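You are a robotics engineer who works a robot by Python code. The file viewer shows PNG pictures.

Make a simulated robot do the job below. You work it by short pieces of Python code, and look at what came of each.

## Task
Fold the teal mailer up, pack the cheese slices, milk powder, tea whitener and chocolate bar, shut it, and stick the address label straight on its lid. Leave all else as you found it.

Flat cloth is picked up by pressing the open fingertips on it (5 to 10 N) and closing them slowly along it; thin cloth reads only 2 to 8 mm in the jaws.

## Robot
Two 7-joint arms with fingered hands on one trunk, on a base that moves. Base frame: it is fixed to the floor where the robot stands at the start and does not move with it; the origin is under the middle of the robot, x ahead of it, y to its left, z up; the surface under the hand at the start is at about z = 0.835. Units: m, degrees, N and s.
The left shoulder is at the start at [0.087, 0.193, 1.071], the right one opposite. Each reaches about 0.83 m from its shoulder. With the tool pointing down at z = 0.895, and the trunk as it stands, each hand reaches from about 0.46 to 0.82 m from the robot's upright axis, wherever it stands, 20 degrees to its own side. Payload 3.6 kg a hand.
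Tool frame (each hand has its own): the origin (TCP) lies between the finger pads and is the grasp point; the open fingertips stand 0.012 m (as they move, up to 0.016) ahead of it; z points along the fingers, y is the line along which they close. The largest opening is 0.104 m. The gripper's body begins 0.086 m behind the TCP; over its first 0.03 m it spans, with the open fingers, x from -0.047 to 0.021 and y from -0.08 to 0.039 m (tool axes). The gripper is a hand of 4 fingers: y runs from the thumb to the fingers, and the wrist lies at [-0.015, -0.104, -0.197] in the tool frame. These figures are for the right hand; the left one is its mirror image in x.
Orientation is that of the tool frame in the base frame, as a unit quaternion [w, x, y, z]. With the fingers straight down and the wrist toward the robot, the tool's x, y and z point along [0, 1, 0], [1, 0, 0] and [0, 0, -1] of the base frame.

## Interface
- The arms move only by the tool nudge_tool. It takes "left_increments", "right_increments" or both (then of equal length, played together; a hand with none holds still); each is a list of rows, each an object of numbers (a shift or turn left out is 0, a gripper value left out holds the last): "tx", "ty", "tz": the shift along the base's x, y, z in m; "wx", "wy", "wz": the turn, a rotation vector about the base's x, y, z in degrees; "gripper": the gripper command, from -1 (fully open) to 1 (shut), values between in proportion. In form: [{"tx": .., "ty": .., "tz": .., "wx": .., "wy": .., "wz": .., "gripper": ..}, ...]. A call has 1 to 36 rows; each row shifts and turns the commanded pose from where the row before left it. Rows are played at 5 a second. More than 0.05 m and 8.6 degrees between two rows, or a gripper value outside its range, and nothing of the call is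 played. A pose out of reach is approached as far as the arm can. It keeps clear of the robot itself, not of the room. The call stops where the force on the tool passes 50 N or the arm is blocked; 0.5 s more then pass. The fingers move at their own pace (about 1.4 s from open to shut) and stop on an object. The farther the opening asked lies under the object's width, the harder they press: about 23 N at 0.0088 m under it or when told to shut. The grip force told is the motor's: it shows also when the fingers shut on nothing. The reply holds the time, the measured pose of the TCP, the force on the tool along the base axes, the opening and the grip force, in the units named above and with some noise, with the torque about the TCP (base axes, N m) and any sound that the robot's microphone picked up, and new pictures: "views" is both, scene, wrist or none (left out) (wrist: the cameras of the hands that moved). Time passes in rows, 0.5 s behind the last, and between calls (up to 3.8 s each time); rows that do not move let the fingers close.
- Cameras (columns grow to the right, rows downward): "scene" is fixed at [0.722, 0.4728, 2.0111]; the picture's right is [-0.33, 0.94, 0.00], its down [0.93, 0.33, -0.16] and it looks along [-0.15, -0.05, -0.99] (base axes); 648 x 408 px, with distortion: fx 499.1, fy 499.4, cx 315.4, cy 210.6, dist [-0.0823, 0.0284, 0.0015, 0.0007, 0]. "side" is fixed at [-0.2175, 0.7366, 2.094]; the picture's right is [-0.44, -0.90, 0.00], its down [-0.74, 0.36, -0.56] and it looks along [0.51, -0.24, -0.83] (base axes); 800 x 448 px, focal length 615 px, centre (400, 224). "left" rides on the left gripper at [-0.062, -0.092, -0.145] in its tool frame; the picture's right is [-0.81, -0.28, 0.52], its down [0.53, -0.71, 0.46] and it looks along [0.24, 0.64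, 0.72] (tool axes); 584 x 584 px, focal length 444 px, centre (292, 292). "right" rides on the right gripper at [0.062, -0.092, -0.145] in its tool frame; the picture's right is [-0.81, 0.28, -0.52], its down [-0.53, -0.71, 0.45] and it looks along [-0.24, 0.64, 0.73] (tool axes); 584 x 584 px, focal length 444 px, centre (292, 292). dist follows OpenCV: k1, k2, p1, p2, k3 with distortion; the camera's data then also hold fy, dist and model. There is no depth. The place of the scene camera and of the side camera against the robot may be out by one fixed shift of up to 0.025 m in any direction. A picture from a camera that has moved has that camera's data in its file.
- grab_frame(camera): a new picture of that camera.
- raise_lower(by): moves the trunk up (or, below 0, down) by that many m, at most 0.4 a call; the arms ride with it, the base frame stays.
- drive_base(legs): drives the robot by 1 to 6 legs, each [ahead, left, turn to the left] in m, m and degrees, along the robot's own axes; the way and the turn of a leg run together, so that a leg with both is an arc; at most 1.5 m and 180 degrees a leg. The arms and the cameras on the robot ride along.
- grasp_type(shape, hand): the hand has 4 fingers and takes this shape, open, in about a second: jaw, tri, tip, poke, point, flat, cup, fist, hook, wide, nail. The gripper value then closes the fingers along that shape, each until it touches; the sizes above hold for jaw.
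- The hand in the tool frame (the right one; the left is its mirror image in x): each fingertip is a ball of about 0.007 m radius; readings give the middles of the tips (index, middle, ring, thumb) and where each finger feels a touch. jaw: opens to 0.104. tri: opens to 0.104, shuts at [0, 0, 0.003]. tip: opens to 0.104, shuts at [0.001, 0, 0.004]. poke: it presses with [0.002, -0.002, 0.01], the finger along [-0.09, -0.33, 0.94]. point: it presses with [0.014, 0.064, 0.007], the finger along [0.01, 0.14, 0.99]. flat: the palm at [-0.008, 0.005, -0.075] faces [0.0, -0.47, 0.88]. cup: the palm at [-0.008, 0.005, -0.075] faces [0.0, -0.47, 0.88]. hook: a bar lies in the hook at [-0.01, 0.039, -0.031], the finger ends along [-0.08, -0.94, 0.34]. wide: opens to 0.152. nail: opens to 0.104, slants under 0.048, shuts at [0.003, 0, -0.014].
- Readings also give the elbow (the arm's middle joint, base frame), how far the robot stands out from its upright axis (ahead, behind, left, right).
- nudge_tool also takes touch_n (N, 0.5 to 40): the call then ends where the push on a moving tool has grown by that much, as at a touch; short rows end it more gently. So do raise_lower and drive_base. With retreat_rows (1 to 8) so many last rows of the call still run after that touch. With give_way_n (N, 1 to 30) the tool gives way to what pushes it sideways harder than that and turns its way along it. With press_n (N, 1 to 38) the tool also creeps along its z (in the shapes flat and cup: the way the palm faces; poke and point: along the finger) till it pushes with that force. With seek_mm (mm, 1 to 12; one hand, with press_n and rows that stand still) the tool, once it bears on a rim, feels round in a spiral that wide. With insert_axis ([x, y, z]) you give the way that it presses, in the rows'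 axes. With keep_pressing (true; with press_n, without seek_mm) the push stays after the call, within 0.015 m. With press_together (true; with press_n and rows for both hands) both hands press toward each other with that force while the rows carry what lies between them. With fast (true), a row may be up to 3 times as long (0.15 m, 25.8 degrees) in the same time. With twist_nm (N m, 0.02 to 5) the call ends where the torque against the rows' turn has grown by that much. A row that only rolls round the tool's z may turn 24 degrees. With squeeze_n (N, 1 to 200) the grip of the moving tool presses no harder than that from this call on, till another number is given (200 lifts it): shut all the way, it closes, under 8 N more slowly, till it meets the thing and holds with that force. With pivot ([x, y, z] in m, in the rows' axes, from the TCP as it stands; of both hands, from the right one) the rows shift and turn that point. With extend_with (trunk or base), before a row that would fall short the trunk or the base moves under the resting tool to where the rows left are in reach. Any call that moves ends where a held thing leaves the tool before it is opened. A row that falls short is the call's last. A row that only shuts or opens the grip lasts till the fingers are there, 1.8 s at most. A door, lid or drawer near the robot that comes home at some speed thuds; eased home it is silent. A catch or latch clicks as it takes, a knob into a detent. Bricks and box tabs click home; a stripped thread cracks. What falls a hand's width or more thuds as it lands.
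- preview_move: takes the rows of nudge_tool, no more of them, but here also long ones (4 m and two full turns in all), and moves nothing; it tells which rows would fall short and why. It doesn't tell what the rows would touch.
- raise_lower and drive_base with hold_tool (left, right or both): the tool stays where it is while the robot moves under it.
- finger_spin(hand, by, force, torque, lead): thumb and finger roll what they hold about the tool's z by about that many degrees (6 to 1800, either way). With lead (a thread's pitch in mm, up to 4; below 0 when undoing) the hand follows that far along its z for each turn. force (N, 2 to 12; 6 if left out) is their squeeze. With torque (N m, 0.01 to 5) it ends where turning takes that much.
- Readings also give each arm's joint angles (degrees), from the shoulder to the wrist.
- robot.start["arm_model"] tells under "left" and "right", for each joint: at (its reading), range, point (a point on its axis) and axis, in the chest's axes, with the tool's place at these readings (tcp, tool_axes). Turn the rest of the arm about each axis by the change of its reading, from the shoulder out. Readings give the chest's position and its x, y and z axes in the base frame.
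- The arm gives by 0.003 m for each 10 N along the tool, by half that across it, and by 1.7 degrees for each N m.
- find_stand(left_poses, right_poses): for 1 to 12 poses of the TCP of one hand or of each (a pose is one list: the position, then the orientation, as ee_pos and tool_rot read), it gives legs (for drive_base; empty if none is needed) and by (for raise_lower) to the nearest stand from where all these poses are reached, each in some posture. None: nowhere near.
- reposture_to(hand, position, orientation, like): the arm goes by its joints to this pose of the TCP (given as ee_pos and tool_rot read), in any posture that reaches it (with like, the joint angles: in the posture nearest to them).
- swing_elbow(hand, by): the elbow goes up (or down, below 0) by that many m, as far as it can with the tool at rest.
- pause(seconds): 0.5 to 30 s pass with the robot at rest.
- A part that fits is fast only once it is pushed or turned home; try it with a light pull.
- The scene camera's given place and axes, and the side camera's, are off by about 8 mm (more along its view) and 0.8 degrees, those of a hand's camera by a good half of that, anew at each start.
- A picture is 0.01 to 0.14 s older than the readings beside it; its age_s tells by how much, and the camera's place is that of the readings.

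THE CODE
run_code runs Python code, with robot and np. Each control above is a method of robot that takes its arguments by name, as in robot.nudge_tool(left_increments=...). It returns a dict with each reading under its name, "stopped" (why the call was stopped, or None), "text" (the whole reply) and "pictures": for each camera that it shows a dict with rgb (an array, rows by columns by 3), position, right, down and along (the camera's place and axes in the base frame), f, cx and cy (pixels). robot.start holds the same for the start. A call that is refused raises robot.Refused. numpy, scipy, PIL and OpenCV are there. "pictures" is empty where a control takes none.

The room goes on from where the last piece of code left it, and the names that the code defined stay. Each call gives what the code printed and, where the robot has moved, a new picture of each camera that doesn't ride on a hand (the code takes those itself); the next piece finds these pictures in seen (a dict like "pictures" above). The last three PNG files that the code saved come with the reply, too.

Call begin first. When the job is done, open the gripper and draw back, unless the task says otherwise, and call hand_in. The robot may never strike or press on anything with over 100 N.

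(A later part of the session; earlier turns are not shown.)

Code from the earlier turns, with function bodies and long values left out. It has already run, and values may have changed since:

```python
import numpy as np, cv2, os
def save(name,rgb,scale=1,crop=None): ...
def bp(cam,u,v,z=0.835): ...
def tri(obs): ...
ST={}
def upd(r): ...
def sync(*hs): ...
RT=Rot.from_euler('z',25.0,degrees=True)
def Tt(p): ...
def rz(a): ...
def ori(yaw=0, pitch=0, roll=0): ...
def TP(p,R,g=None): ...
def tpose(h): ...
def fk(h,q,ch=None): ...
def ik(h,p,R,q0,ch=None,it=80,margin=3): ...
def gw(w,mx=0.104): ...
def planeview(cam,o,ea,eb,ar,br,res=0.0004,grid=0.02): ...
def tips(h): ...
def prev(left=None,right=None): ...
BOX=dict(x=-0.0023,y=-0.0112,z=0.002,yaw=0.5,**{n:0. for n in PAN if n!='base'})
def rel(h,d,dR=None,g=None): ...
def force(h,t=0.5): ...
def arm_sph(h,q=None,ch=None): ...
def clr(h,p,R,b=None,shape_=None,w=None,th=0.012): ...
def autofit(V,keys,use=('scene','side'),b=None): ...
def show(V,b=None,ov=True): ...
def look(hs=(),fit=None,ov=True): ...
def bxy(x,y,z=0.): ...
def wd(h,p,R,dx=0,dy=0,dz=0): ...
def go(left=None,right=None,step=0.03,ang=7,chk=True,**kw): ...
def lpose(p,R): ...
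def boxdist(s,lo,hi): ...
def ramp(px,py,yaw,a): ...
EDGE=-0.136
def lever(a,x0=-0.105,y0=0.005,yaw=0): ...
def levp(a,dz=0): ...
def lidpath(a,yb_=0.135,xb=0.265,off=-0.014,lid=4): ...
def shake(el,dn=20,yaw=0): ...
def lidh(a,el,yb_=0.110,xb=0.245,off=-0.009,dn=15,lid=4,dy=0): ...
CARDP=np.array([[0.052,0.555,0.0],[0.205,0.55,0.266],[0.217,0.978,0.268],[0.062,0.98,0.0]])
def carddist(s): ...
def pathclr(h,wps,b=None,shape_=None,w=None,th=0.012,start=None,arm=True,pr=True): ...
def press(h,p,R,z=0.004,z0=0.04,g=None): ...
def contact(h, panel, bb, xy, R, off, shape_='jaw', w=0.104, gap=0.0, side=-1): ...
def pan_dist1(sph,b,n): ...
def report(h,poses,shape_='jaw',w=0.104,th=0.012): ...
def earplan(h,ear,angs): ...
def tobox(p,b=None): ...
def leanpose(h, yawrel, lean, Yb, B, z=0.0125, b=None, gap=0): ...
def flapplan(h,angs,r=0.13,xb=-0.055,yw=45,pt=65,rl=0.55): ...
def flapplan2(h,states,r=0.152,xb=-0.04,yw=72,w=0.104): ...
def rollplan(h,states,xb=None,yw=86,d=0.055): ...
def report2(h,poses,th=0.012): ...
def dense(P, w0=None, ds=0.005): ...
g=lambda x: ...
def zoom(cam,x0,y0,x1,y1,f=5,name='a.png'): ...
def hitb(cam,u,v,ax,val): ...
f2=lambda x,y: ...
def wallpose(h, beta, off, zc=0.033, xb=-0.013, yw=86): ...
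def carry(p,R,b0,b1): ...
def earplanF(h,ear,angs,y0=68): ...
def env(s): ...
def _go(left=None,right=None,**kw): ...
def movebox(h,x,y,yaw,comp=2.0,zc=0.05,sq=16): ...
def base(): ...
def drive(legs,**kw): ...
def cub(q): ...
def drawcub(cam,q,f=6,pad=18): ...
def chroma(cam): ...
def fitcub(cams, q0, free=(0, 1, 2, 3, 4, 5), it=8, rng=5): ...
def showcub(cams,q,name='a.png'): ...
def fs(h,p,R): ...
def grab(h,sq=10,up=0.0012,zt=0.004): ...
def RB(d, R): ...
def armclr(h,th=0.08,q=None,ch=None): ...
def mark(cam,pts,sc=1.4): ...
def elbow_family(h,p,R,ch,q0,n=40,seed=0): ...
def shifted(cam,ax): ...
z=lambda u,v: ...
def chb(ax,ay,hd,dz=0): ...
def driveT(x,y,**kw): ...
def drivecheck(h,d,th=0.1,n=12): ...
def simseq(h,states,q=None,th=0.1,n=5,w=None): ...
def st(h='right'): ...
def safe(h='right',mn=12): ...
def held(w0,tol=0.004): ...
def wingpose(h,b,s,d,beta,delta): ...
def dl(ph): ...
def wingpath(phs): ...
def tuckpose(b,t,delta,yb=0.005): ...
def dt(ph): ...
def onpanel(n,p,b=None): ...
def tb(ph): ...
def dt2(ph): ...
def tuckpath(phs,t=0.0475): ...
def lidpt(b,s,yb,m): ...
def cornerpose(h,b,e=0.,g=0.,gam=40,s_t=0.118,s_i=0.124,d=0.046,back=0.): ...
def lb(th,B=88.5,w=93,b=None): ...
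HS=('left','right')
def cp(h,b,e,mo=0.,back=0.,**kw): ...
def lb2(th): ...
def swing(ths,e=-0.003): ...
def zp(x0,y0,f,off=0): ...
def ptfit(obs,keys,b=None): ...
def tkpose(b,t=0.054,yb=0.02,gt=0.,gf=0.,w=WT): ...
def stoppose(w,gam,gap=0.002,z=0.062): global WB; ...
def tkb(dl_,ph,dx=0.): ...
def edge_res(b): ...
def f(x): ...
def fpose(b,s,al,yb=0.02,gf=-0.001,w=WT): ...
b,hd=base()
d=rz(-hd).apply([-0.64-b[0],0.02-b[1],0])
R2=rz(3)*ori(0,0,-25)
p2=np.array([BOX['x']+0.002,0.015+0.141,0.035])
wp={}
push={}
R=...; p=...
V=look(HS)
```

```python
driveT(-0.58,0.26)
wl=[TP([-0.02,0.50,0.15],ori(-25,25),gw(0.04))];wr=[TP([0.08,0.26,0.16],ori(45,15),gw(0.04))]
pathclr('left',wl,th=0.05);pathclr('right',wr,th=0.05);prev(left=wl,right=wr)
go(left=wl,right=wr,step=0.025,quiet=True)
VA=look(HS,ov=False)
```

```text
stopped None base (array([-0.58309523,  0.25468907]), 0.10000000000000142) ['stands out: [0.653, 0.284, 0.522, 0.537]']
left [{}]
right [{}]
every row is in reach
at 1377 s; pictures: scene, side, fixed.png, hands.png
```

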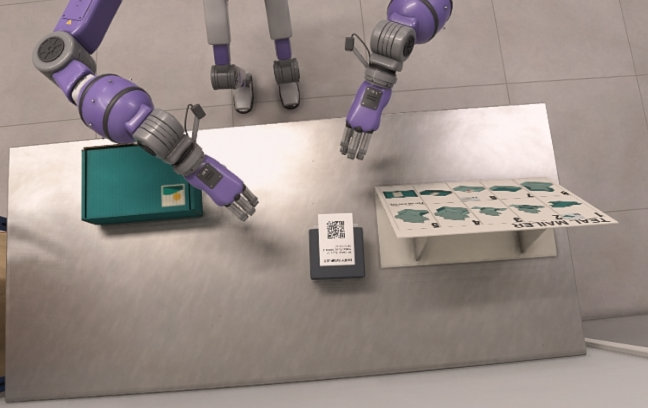

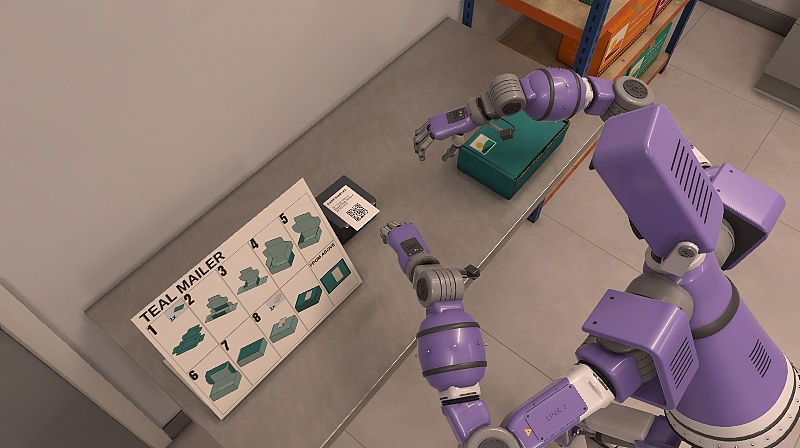

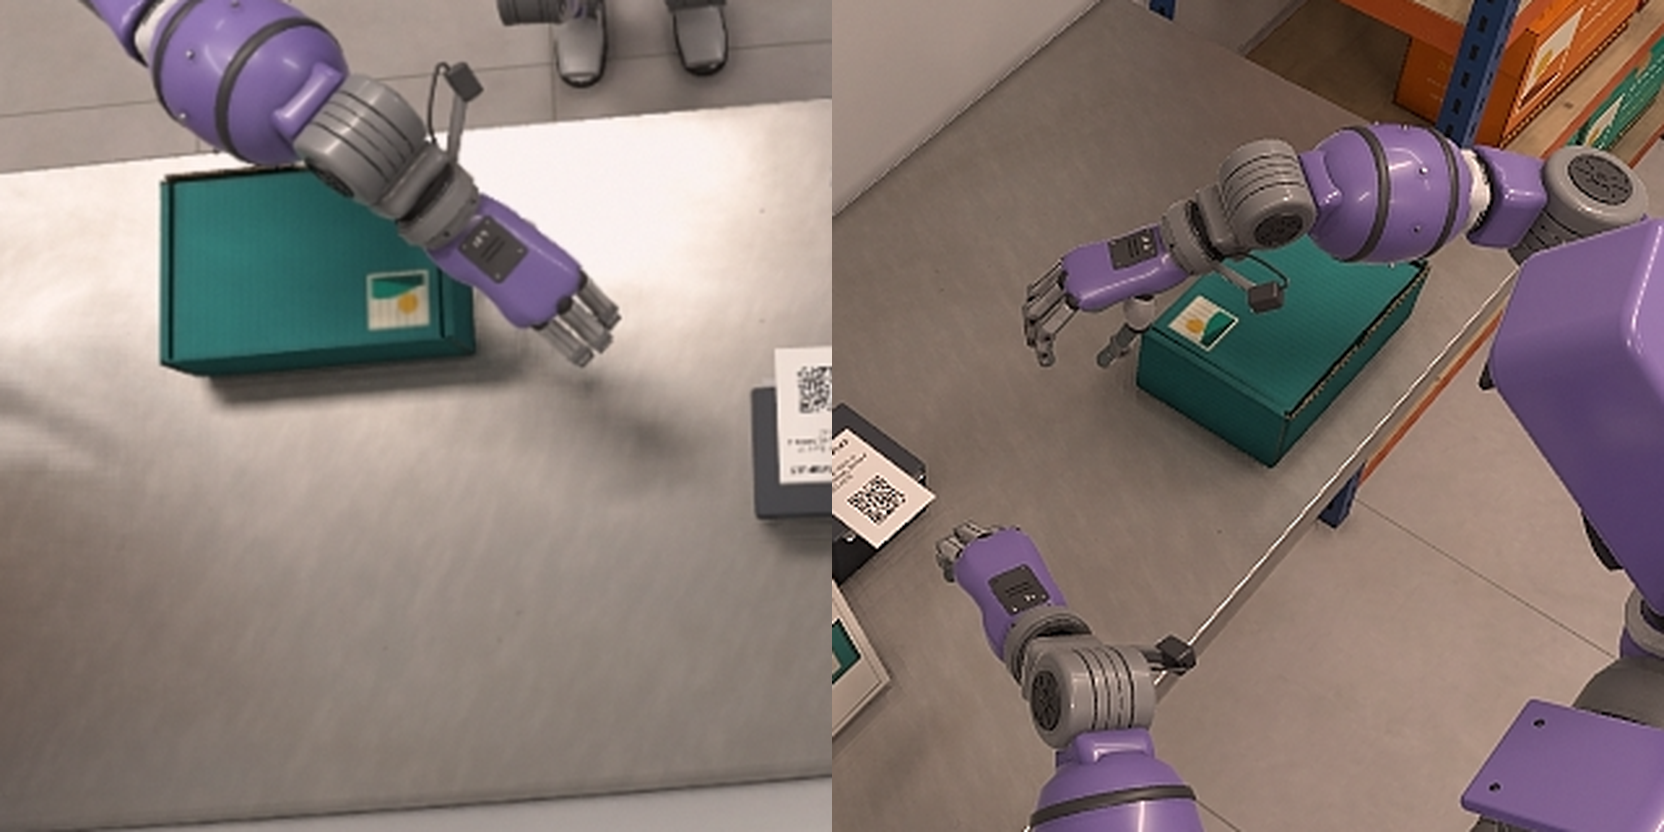

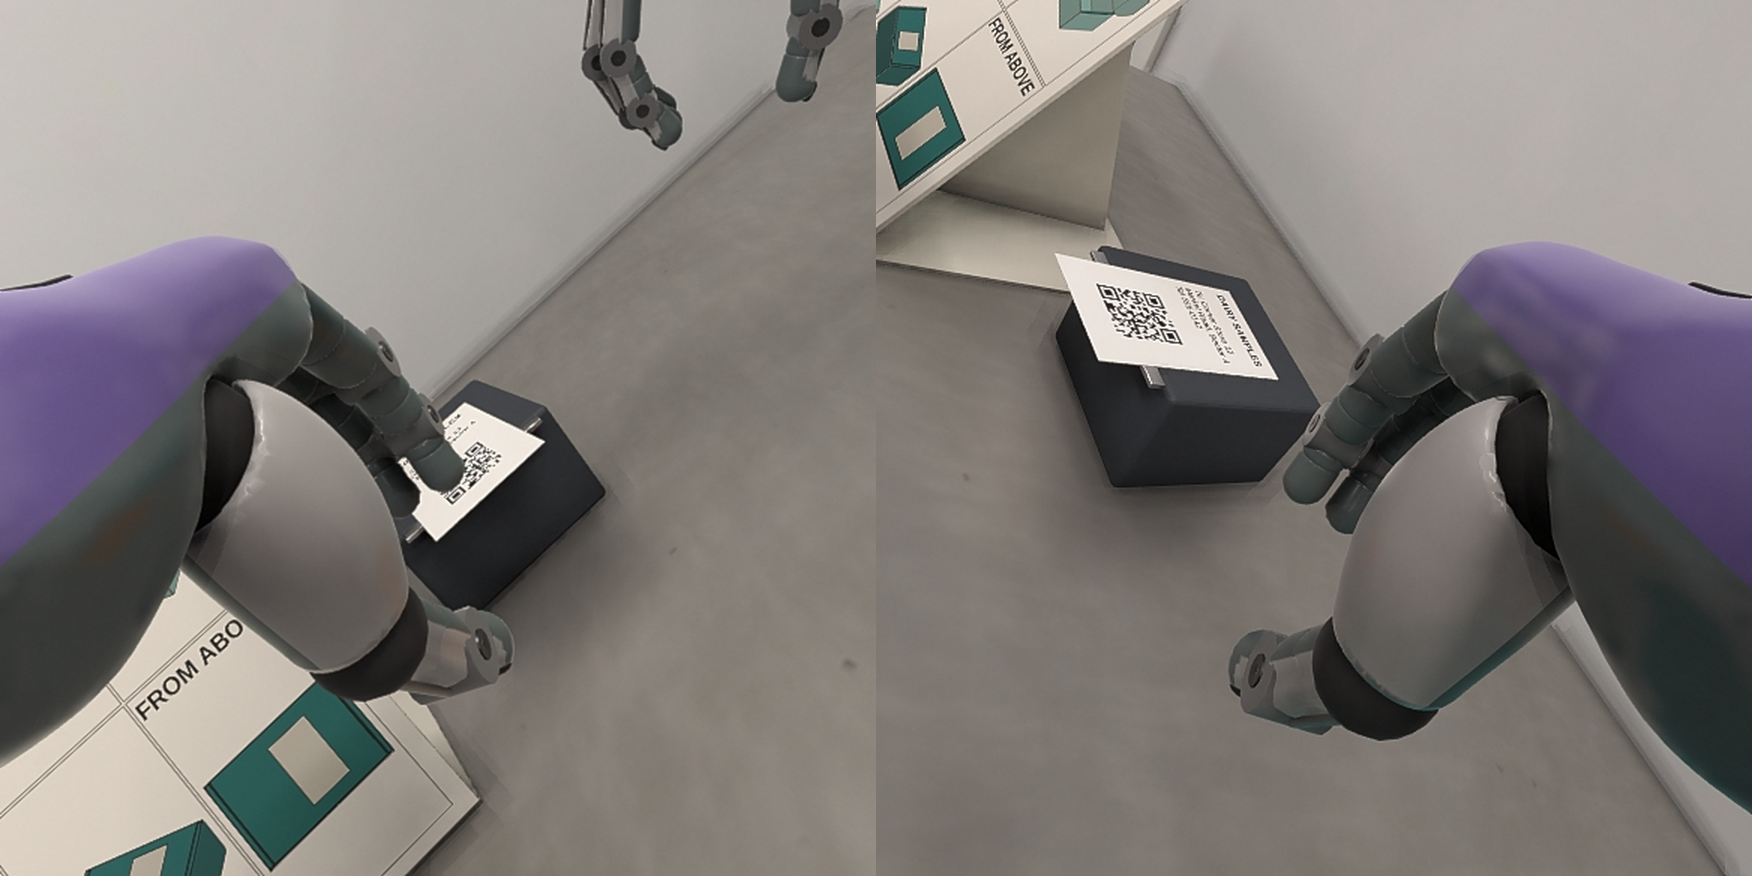

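```python
cl,cr=VA['left'],VA['right']
zl=zp(0,0,1.5);zr=zp(0,0,1.5,876)
LC={}
for n,a,b_ in[('nl',(436,541),(1055,253)),('nr',(545,441),(1098,361)),('fr',(464,403),(1278,379))]:
    P,e=tri([(cl,*zl(*a)),(cr,*zr(*b_))]);LC[n]=P;print(n,P.round(4),e)
print('fl',bp(cr,*zr(1228,292),z=LC['fr'][2]).round(4))
for n,a,b_ in[('bar r',(541,423),(1157,388)),('bar l',(408,541),(1094,252)),('disp front bottom r',(606,494),(1112,488))]:
    P,e=tri([(cl,*zl(*a)),(cr,*zr(*b_))]);print(n,P.round(4),e)
src=np.float32([zl(205,789),zl(271,871),zl(394,750),zl(330,672)])
o=CARDP[0];ea=(CARDP[0]-CARDP[3])/np.linalg.norm(CARDP[0]-CARDP[3]);eb=(CARDP[0]-CARDP[1]);eb-=ea*(eb@ea);eb/=np.linalg.norm(eb)
im=planeview(cl,o,ea,eb,(-0.2,0.0),(-0.16,0.0),res=0.0002,grid=0);save('a.png',im)
zoom(cr,100,150,320,340,4,'b.png')
```

```text
nl [0.1207 0.4904 0.0743] [array([0.4, 0.2]), array([ 0.4, -0.4])]
nr [0.1157 0.4129 0.0747] [array([0.8, 0.4]), array([ 0.7, -0.8])]
fr [0.2309 0.4076 0.0751] [array([0.6, 0.3]), array([ 0.5, -0.7])]
fl [0.2332 0.4821 0.0751]
bar r [0.1442 0.4002 0.0701] [array([-0.4, -0.2]), array([-0.3,  0.4])]
bar l [0.1474 0.5006 0.0721] [array([-0.1, -0.1]), array([0., 0.])]
disp front bottom r [ 0.1487  0.391  -0.0009] [array([0.7, 0.3]), array([ 0.7, -0.7])]
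at 1377 s; pictures: a.png, b.png
```

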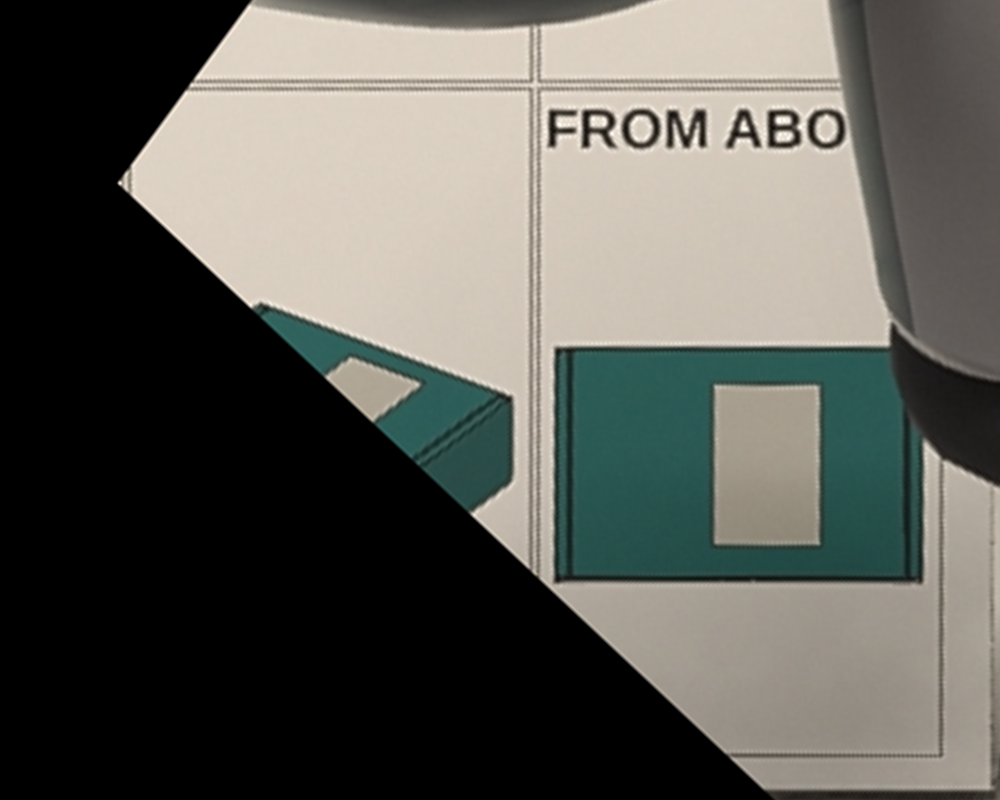

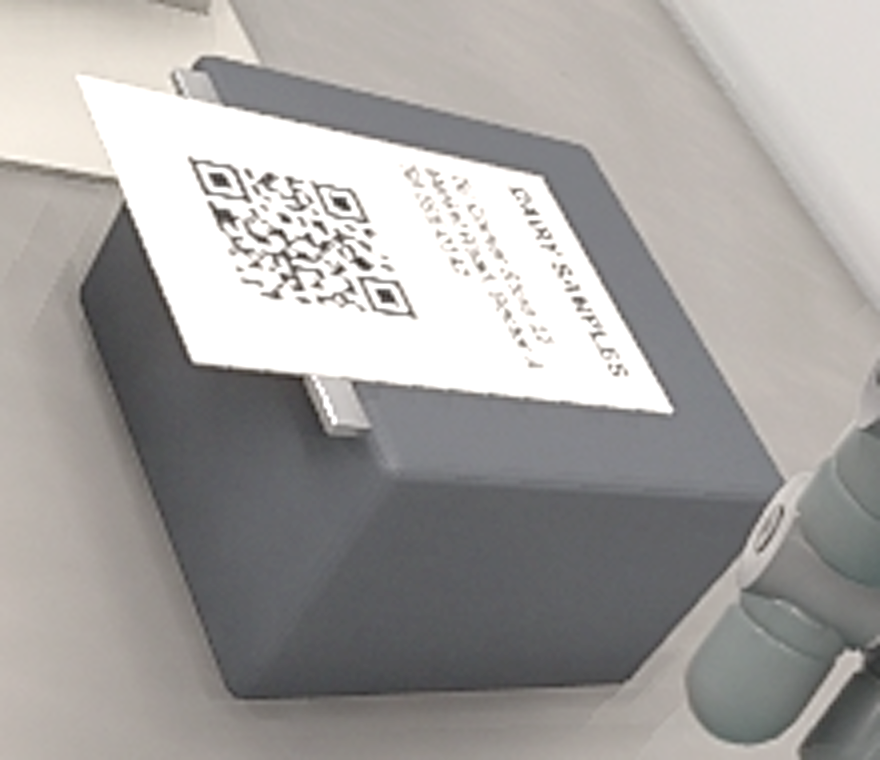

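```python
DISP=([0.143,0.385,0],[0.265,0.515,0.074])
LY=-3.2;GP=26
Rg=ori(LY,90-GP);ne=(LC['nl']+LC['nr'])/2;ld=rz(LY).apply([1,0,0])
pg=ne+ld*0.0135-Rg.apply([0,0,0.0035]);print(pg)
wl=[TP([0.04,0.475,0.115],ori(-10,50),gw(0.03)),TP(pg-ld*0.045+[0,0,0.004],Rg),TP(pg,Rg)]
pathclr('left',wl,th=0.04,w=0.03);prev(left=wl)
q=ST['left_joint angles']
for a in wl:
    q,e=ik('left',Tt(a[0]),RT.inv()*a[1],q);s=arm_sph('left',q);pts=fk('left',q)[2]
    dd=np.hypot(np.maximum(EDGE-s[:,0],0),np.maximum(s[:,2],0))-s[:,3]
    print(round(e,4),q.round(0),'wr',pts[5].round(3),'el',pts[3].round(3),'table',round(dd.min()*1000),wd('left',Tt(a[0]),RT.inv()*a[1])[0])
```

```text
[0.12850768 0.4510596  0.07605133]
left [{}, {'table': 33}, {'disp': 12, 'table': 29}]
every row is in reach
0.0 [ 66.  61. -34. 123.   1. -40.  65.] wr [-0.172  0.528  0.162] el [-0.387  0.714  0.105] table 111 0.339
0.0 [ 54.  36. -25. 110. -36. -31.  71.] wr [-0.138  0.481  0.073] el [-0.38   0.621 -0.003] table 21 0.391
0.0 [ 60.  30. -25.  99. -36. -25.  69.] wr [-0.093  0.478  0.069] el [-0.349  0.594 -0.003] table -7 0.434
at 1377 s; pictures: scene, side
```

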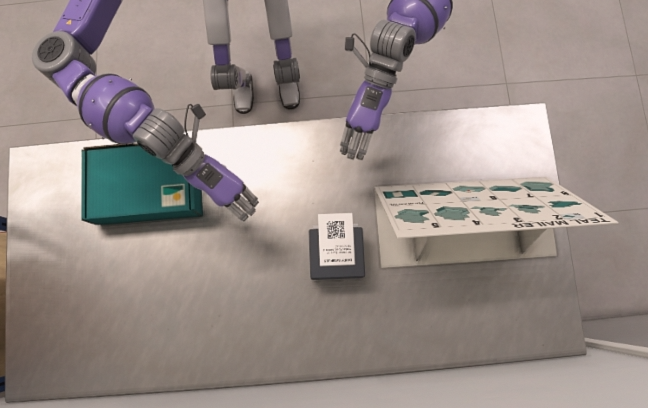

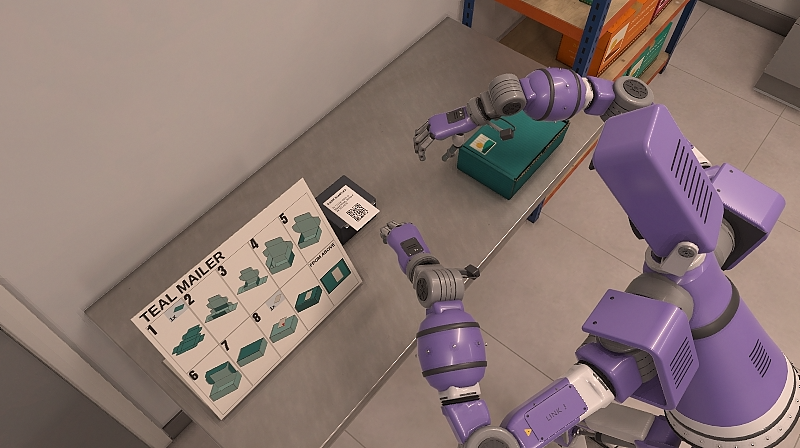

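```python
def tabclr(h,q=None):
    s=arm_sph(h,q);dd=np.hypot(np.maximum(EDGE-s[:,0],0),np.maximum(s[:,2],0))-s[:,3];return round(dd.min()*1000)
go(left=[wl[0],TP(pg-ld*0.06+[0,0,0.025],Rg)],step=0.02,quiet=True);st('left');print(tabclr('left'))
ez=Tt(ST['left_elbow'])[2]
if ez<0.19:
    r=upd(robot.swing_elbow(hand='left',by=float(0.21-ez)));sync('left');st('left');print(tabclr('left'))
```

```text
[0.068 0.454 0.102] [ 56.  40. -27. 116. -32. -36.  71.] elbow [-0.382  0.641  0.013] {'h_disp': 68, 'h_card': 68}
43
   [0.068 0.454 0.102] [ 123.   58. -115.  116.  -38.  -66.  122.] elbow [-0.302  0.7    0.211] {'h_disp': 69, 'h_card': 68}
46
at 1381 s; pictures: scene, side
```

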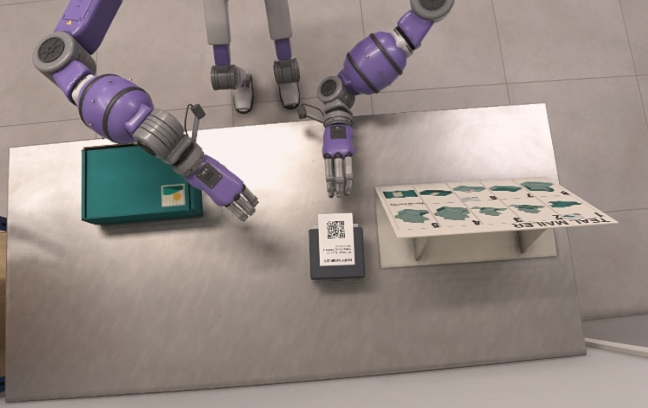

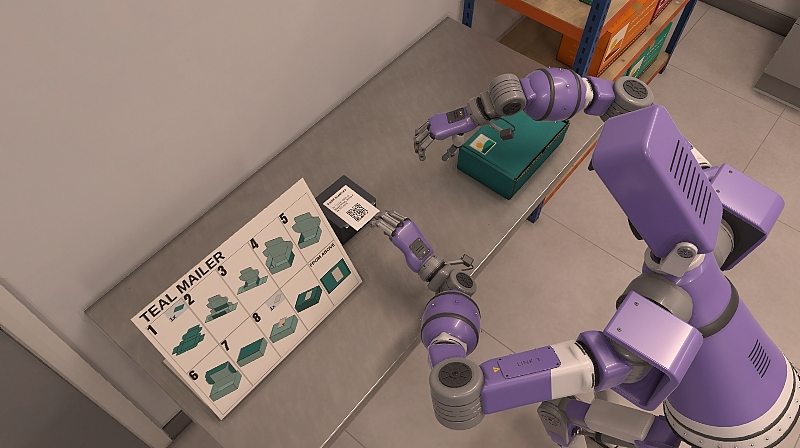

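```python
go(left=TP(pg-ld*0.04+[0,0,0.001],Rg),step=0.008,quiet=True,touch_n=3);st('left');print(tabclr('left'))
go(left=TP(pg,Rg),step=0.005,touch_n=2,still=2);st('left');print(tabclr('left'))
print(tips('left').round(4))
VA=look(HS,ov=False);zoom(VA['right'],20,120,320,380,4,'b.png')
```

```text
[0.089 0.452 0.077] [ 119.   54. -114.  109.  -40.  -66.  124.] elbow [-0.288  0.685  0.197] {'h_disp': 38, 'h_card': 62}
19
t=1385.0 stopped=None
  left T=[0.1292 0.45   0.0751] F=[ 0.1 -0.   0.2] w=0.0300 gf=0.0
   [0.129 0.45  0.075] [ 120.   49. -113.  100.  -38.  -61.  127.] elbow [-0.27   0.671  0.2  ] {'h_disp': 11, 'h_card': 59}
22
[[0.1418 0.4439 0.0918]
 [0.1425 0.4607 0.0931]
 [0.1413 0.4774 0.0951]
 [0.1211 0.4499 0.0535]]
at 1385 s; pictures: scene, side, fixed.png, hands.png, b.png
```

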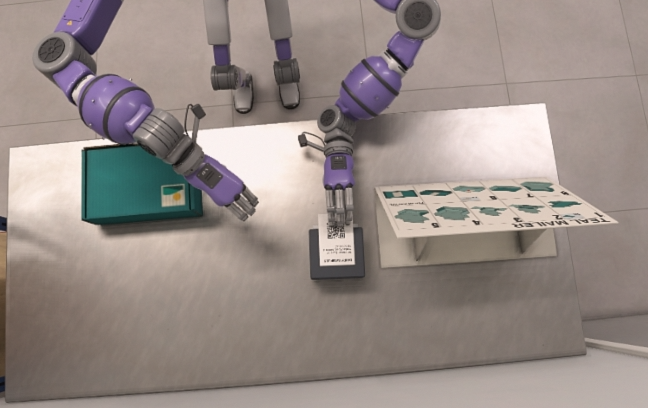

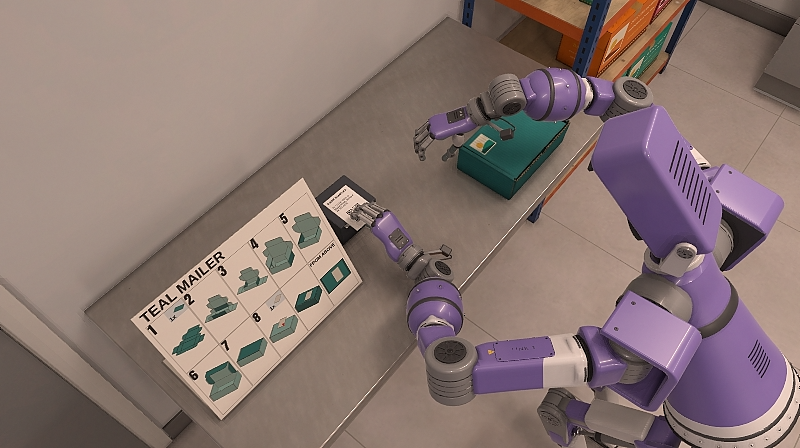

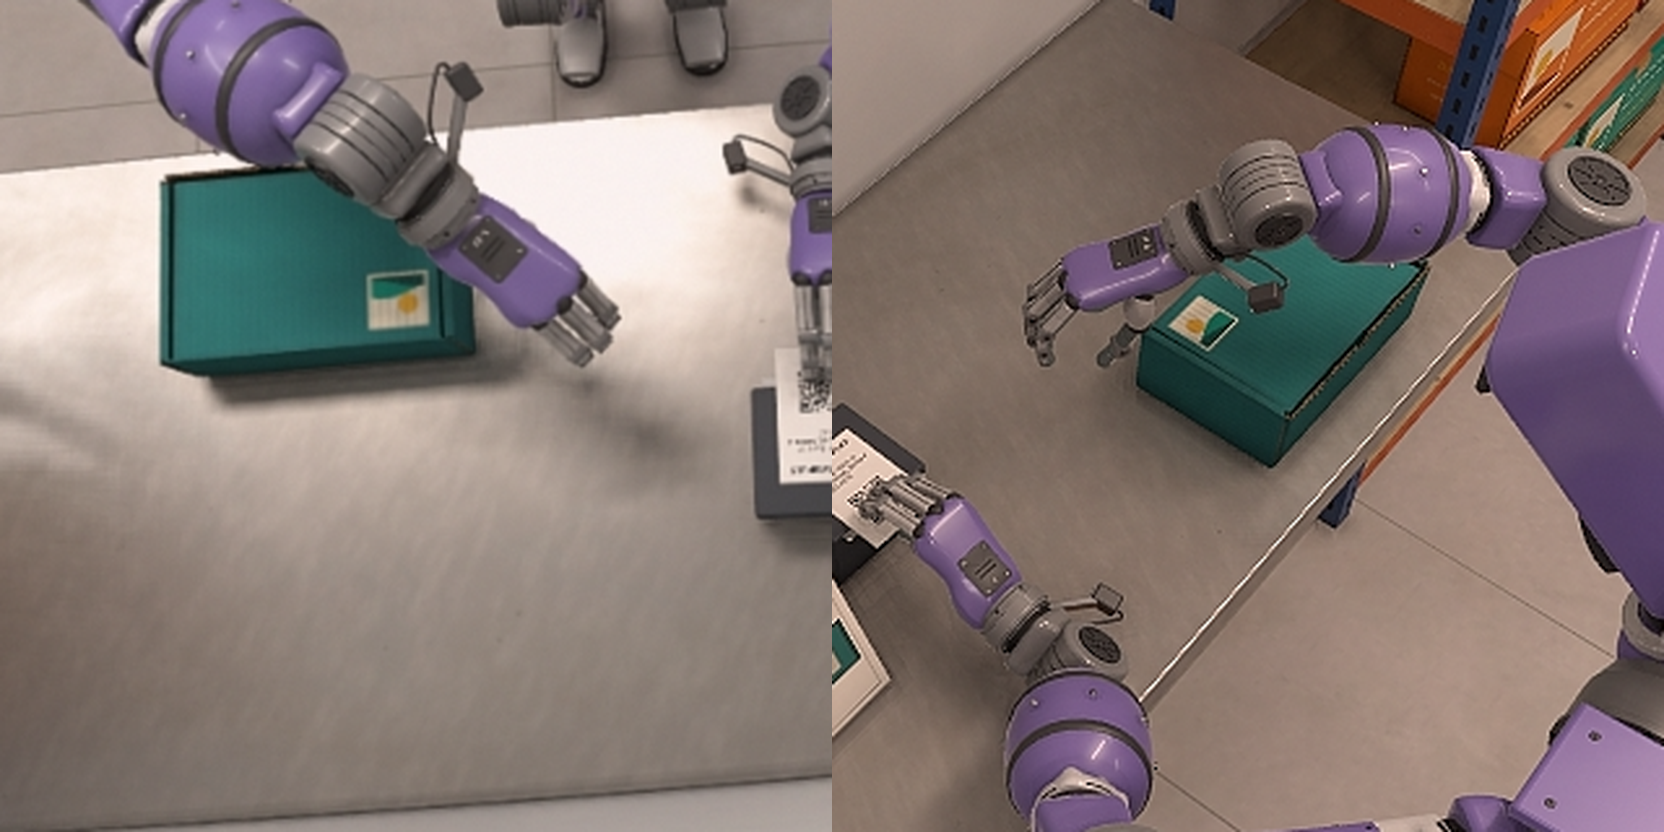

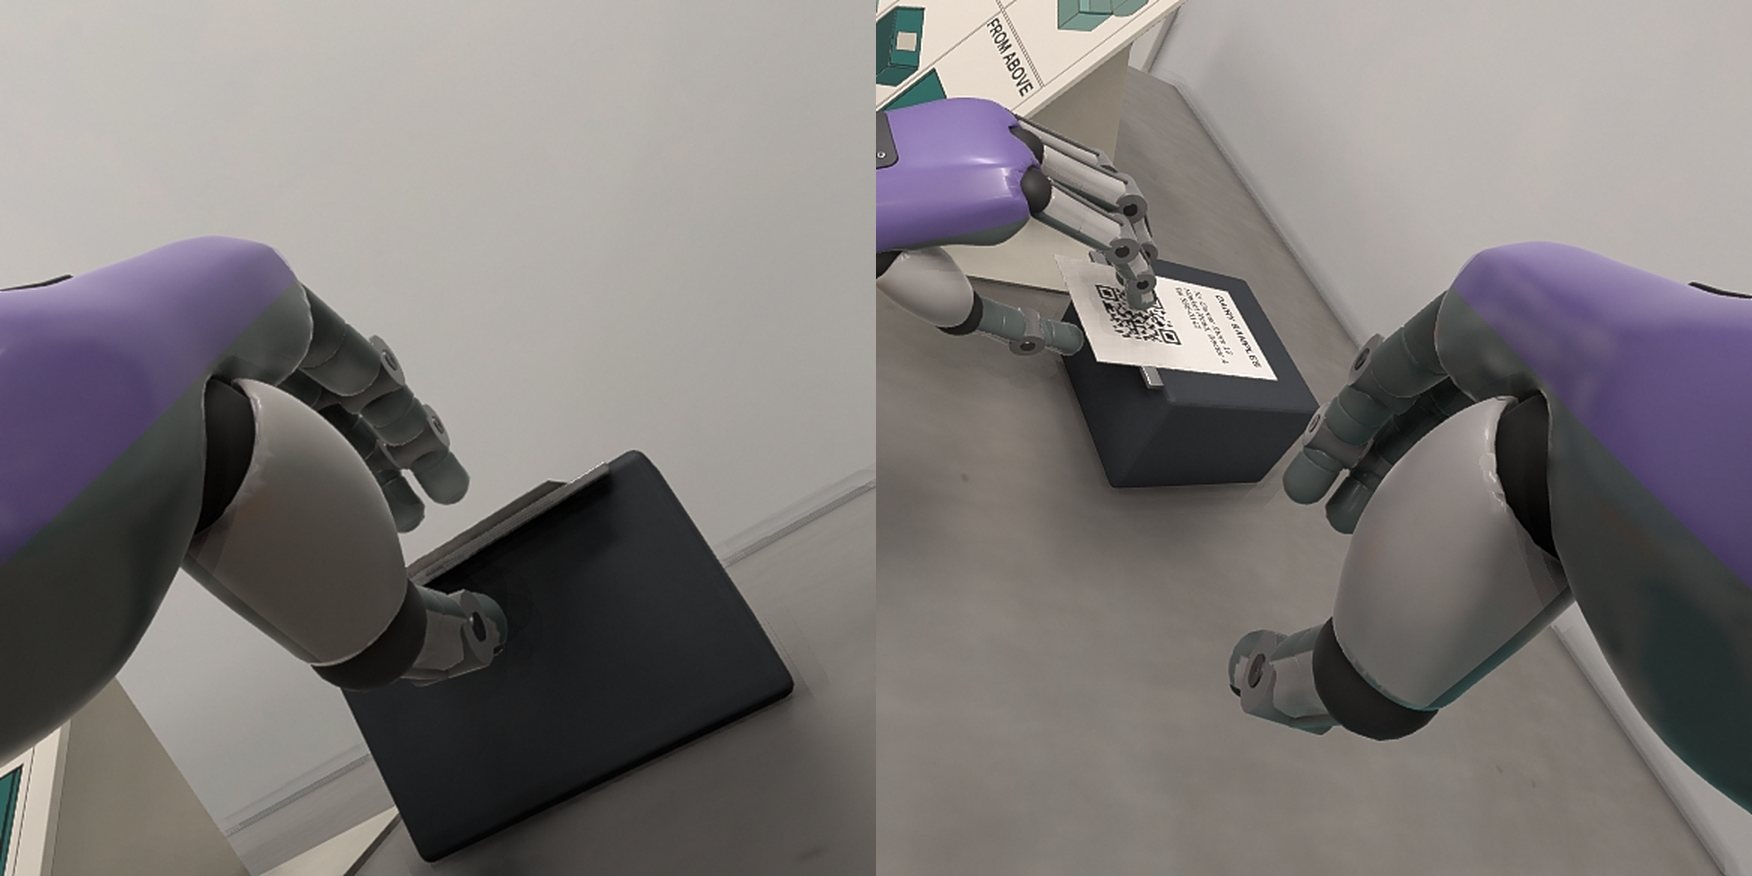

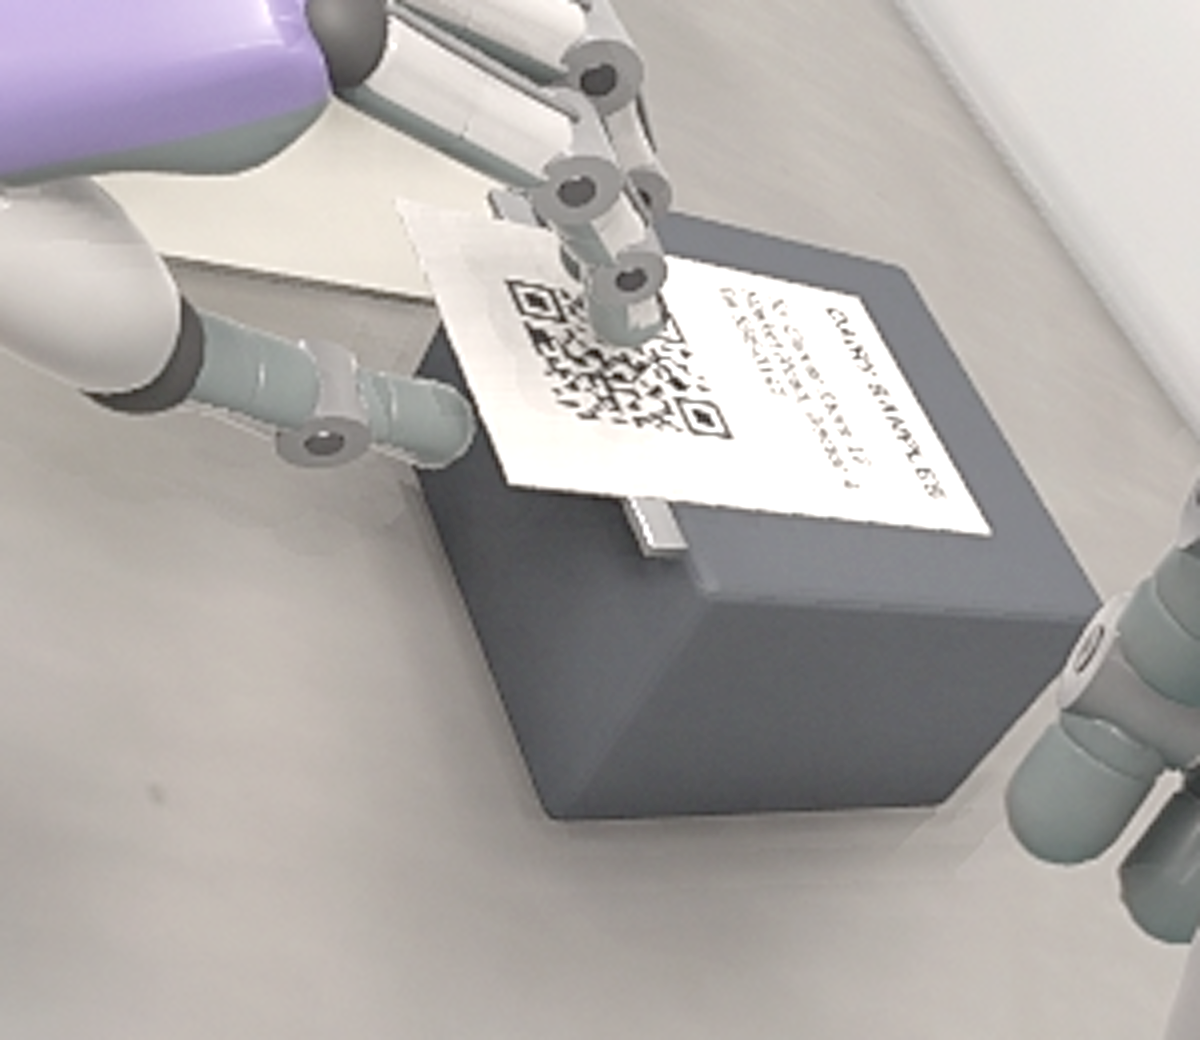

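```python
V=look(('left','right'),ov=False)
print(tpose('left')[0],tips('left').round(4))
print(ST.keys())
print(ne,LY,pg,tabclr('left'))
```

```text
[0.12916758 0.44997012 0.0751    ] [[0.1418 0.4439 0.0918]
 [0.1425 0.4607 0.0931]
 [0.1413 0.4774 0.0951]
 [0.1211 0.4499 0.0535]]
dict_keys(['stopped', 'time', 'left_ee_pos', 'left_tool_rot', 'left_wrist_force', 'left_wrist_torque', 'left_grip_width', 'left_finger_force', 'left_shape', 'left_fingertips', 'left_joint angles', 'left_elbow', 'right_ee_pos', 'right_tool_rot', 'right_wrist_force', 'right_wrist_torque', 'right_grip_width', 'right_finger_force', 'right_shape', 'right_fingertips', 'right_joint angles', 'right_elbow', 'trunk travel left (down, up)', 'robot x, y, heading', 'stands out', 'chest position', 'chest axes', 'arm_model', "left joints allow a turn about the tool's z of", 'left hand out of reach, approached as far as the arm can', "right joints allow a turn about the tool's z of", 'right hand out of reach, approached as far as the arm can', 'left_mean force', 'right_mean force', 'left_touch', 'stopped in row 11 (left hand)', 'stopped in row 5 (left hand)', 'right_touch', 'stopped in row 1 (left hand)', 'stopped in row 8 (left hand)', 'stopped in row 9 (right hand)', 'stopped in row 12 (left hand)', 'stopped in row 7 (left hand)', 'stopped in row 8 (right hand)', 'heard', 'stopped in row 7 (right hand)', 'stopped in row 6 (right hand)', 'stopped in row 5 (right hand)', 'stopped in row 3 (right hand)', 'cut short', 'stopped in row 14 (right hand)'])
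[0.1181696  0.45163759 0.07451703] -3.2 [0.12850768 0.4510596  0.07605133] 22
at 1385 s; pictures: fixed.png, hands.png
```

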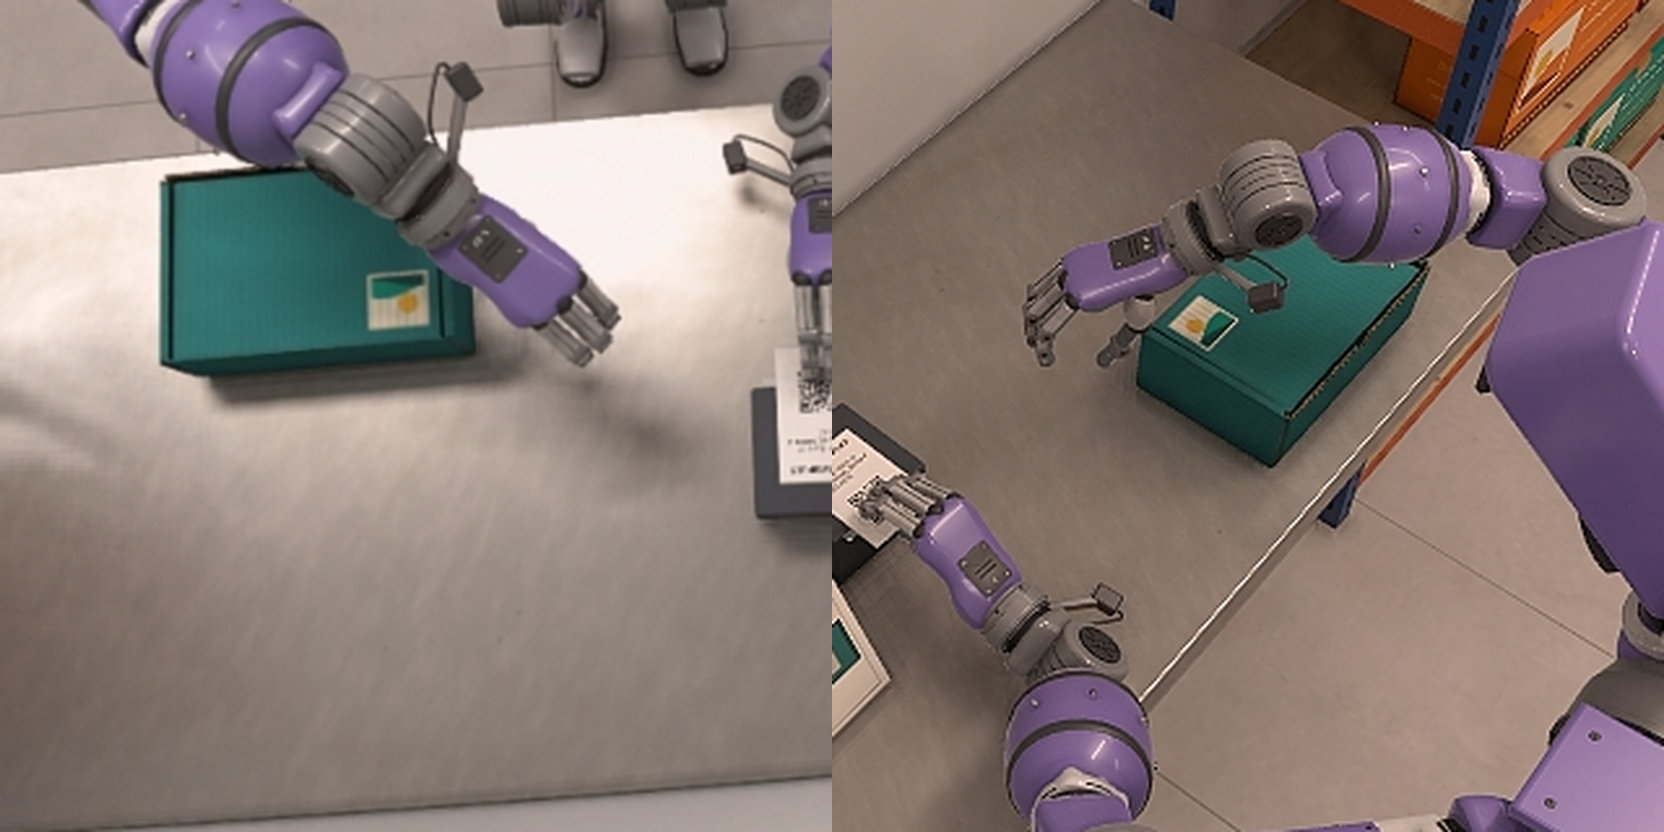

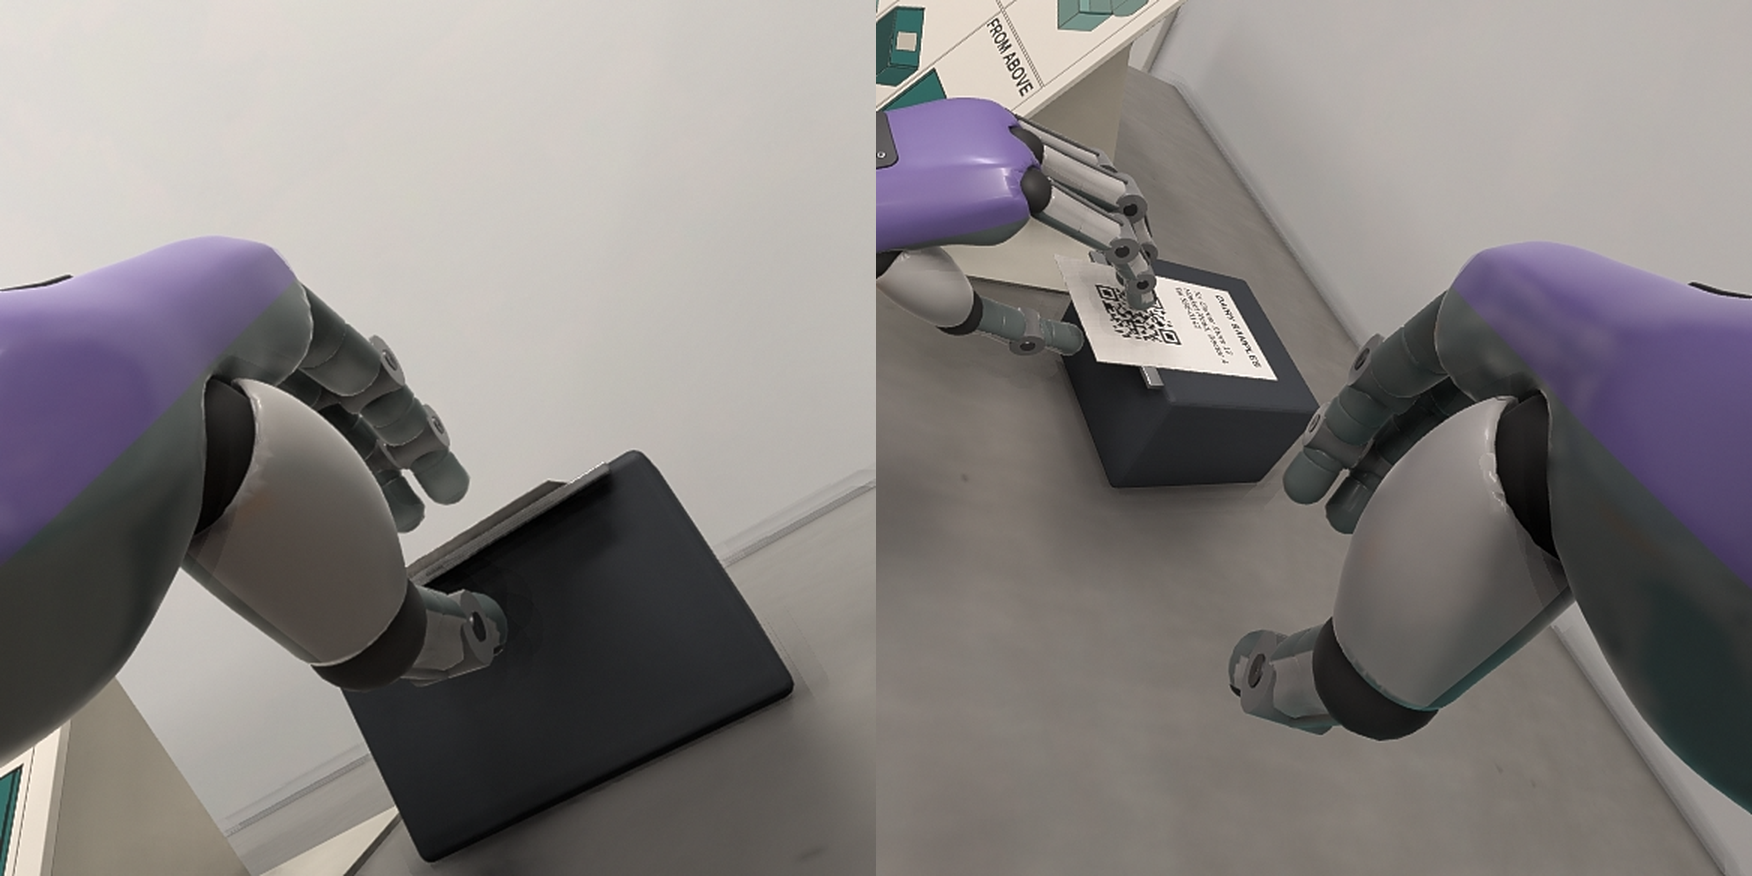

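```python
r=go(left=rel('left',[0,0,0],g=gw(0.012)),still=3,squeeze_n=8)
print(tips('left').round(4),ST['left_grip_width'],force('left'))
V=look(('left','right'),ov=False)
zoom(V['right'],80,130,300,330,5,'a.png')
```

```text
t=1386.7 stopped=None
  left T=[0.1292 0.4501 0.075 ] F=[-0.  -0.  -0.1] w=0.0125 gf=0.1
[[0.1387 0.4437 0.0849]
 [0.1384 0.4604 0.085 ]
 [0.137  0.4779 0.0871]
 [0.1253 0.4503 0.0617]] 0.0125 [-0.37158619  0.17327349 -0.23      ]
at 1387 s; pictures: scene, side, fixed.png, hands.png, a.png
```

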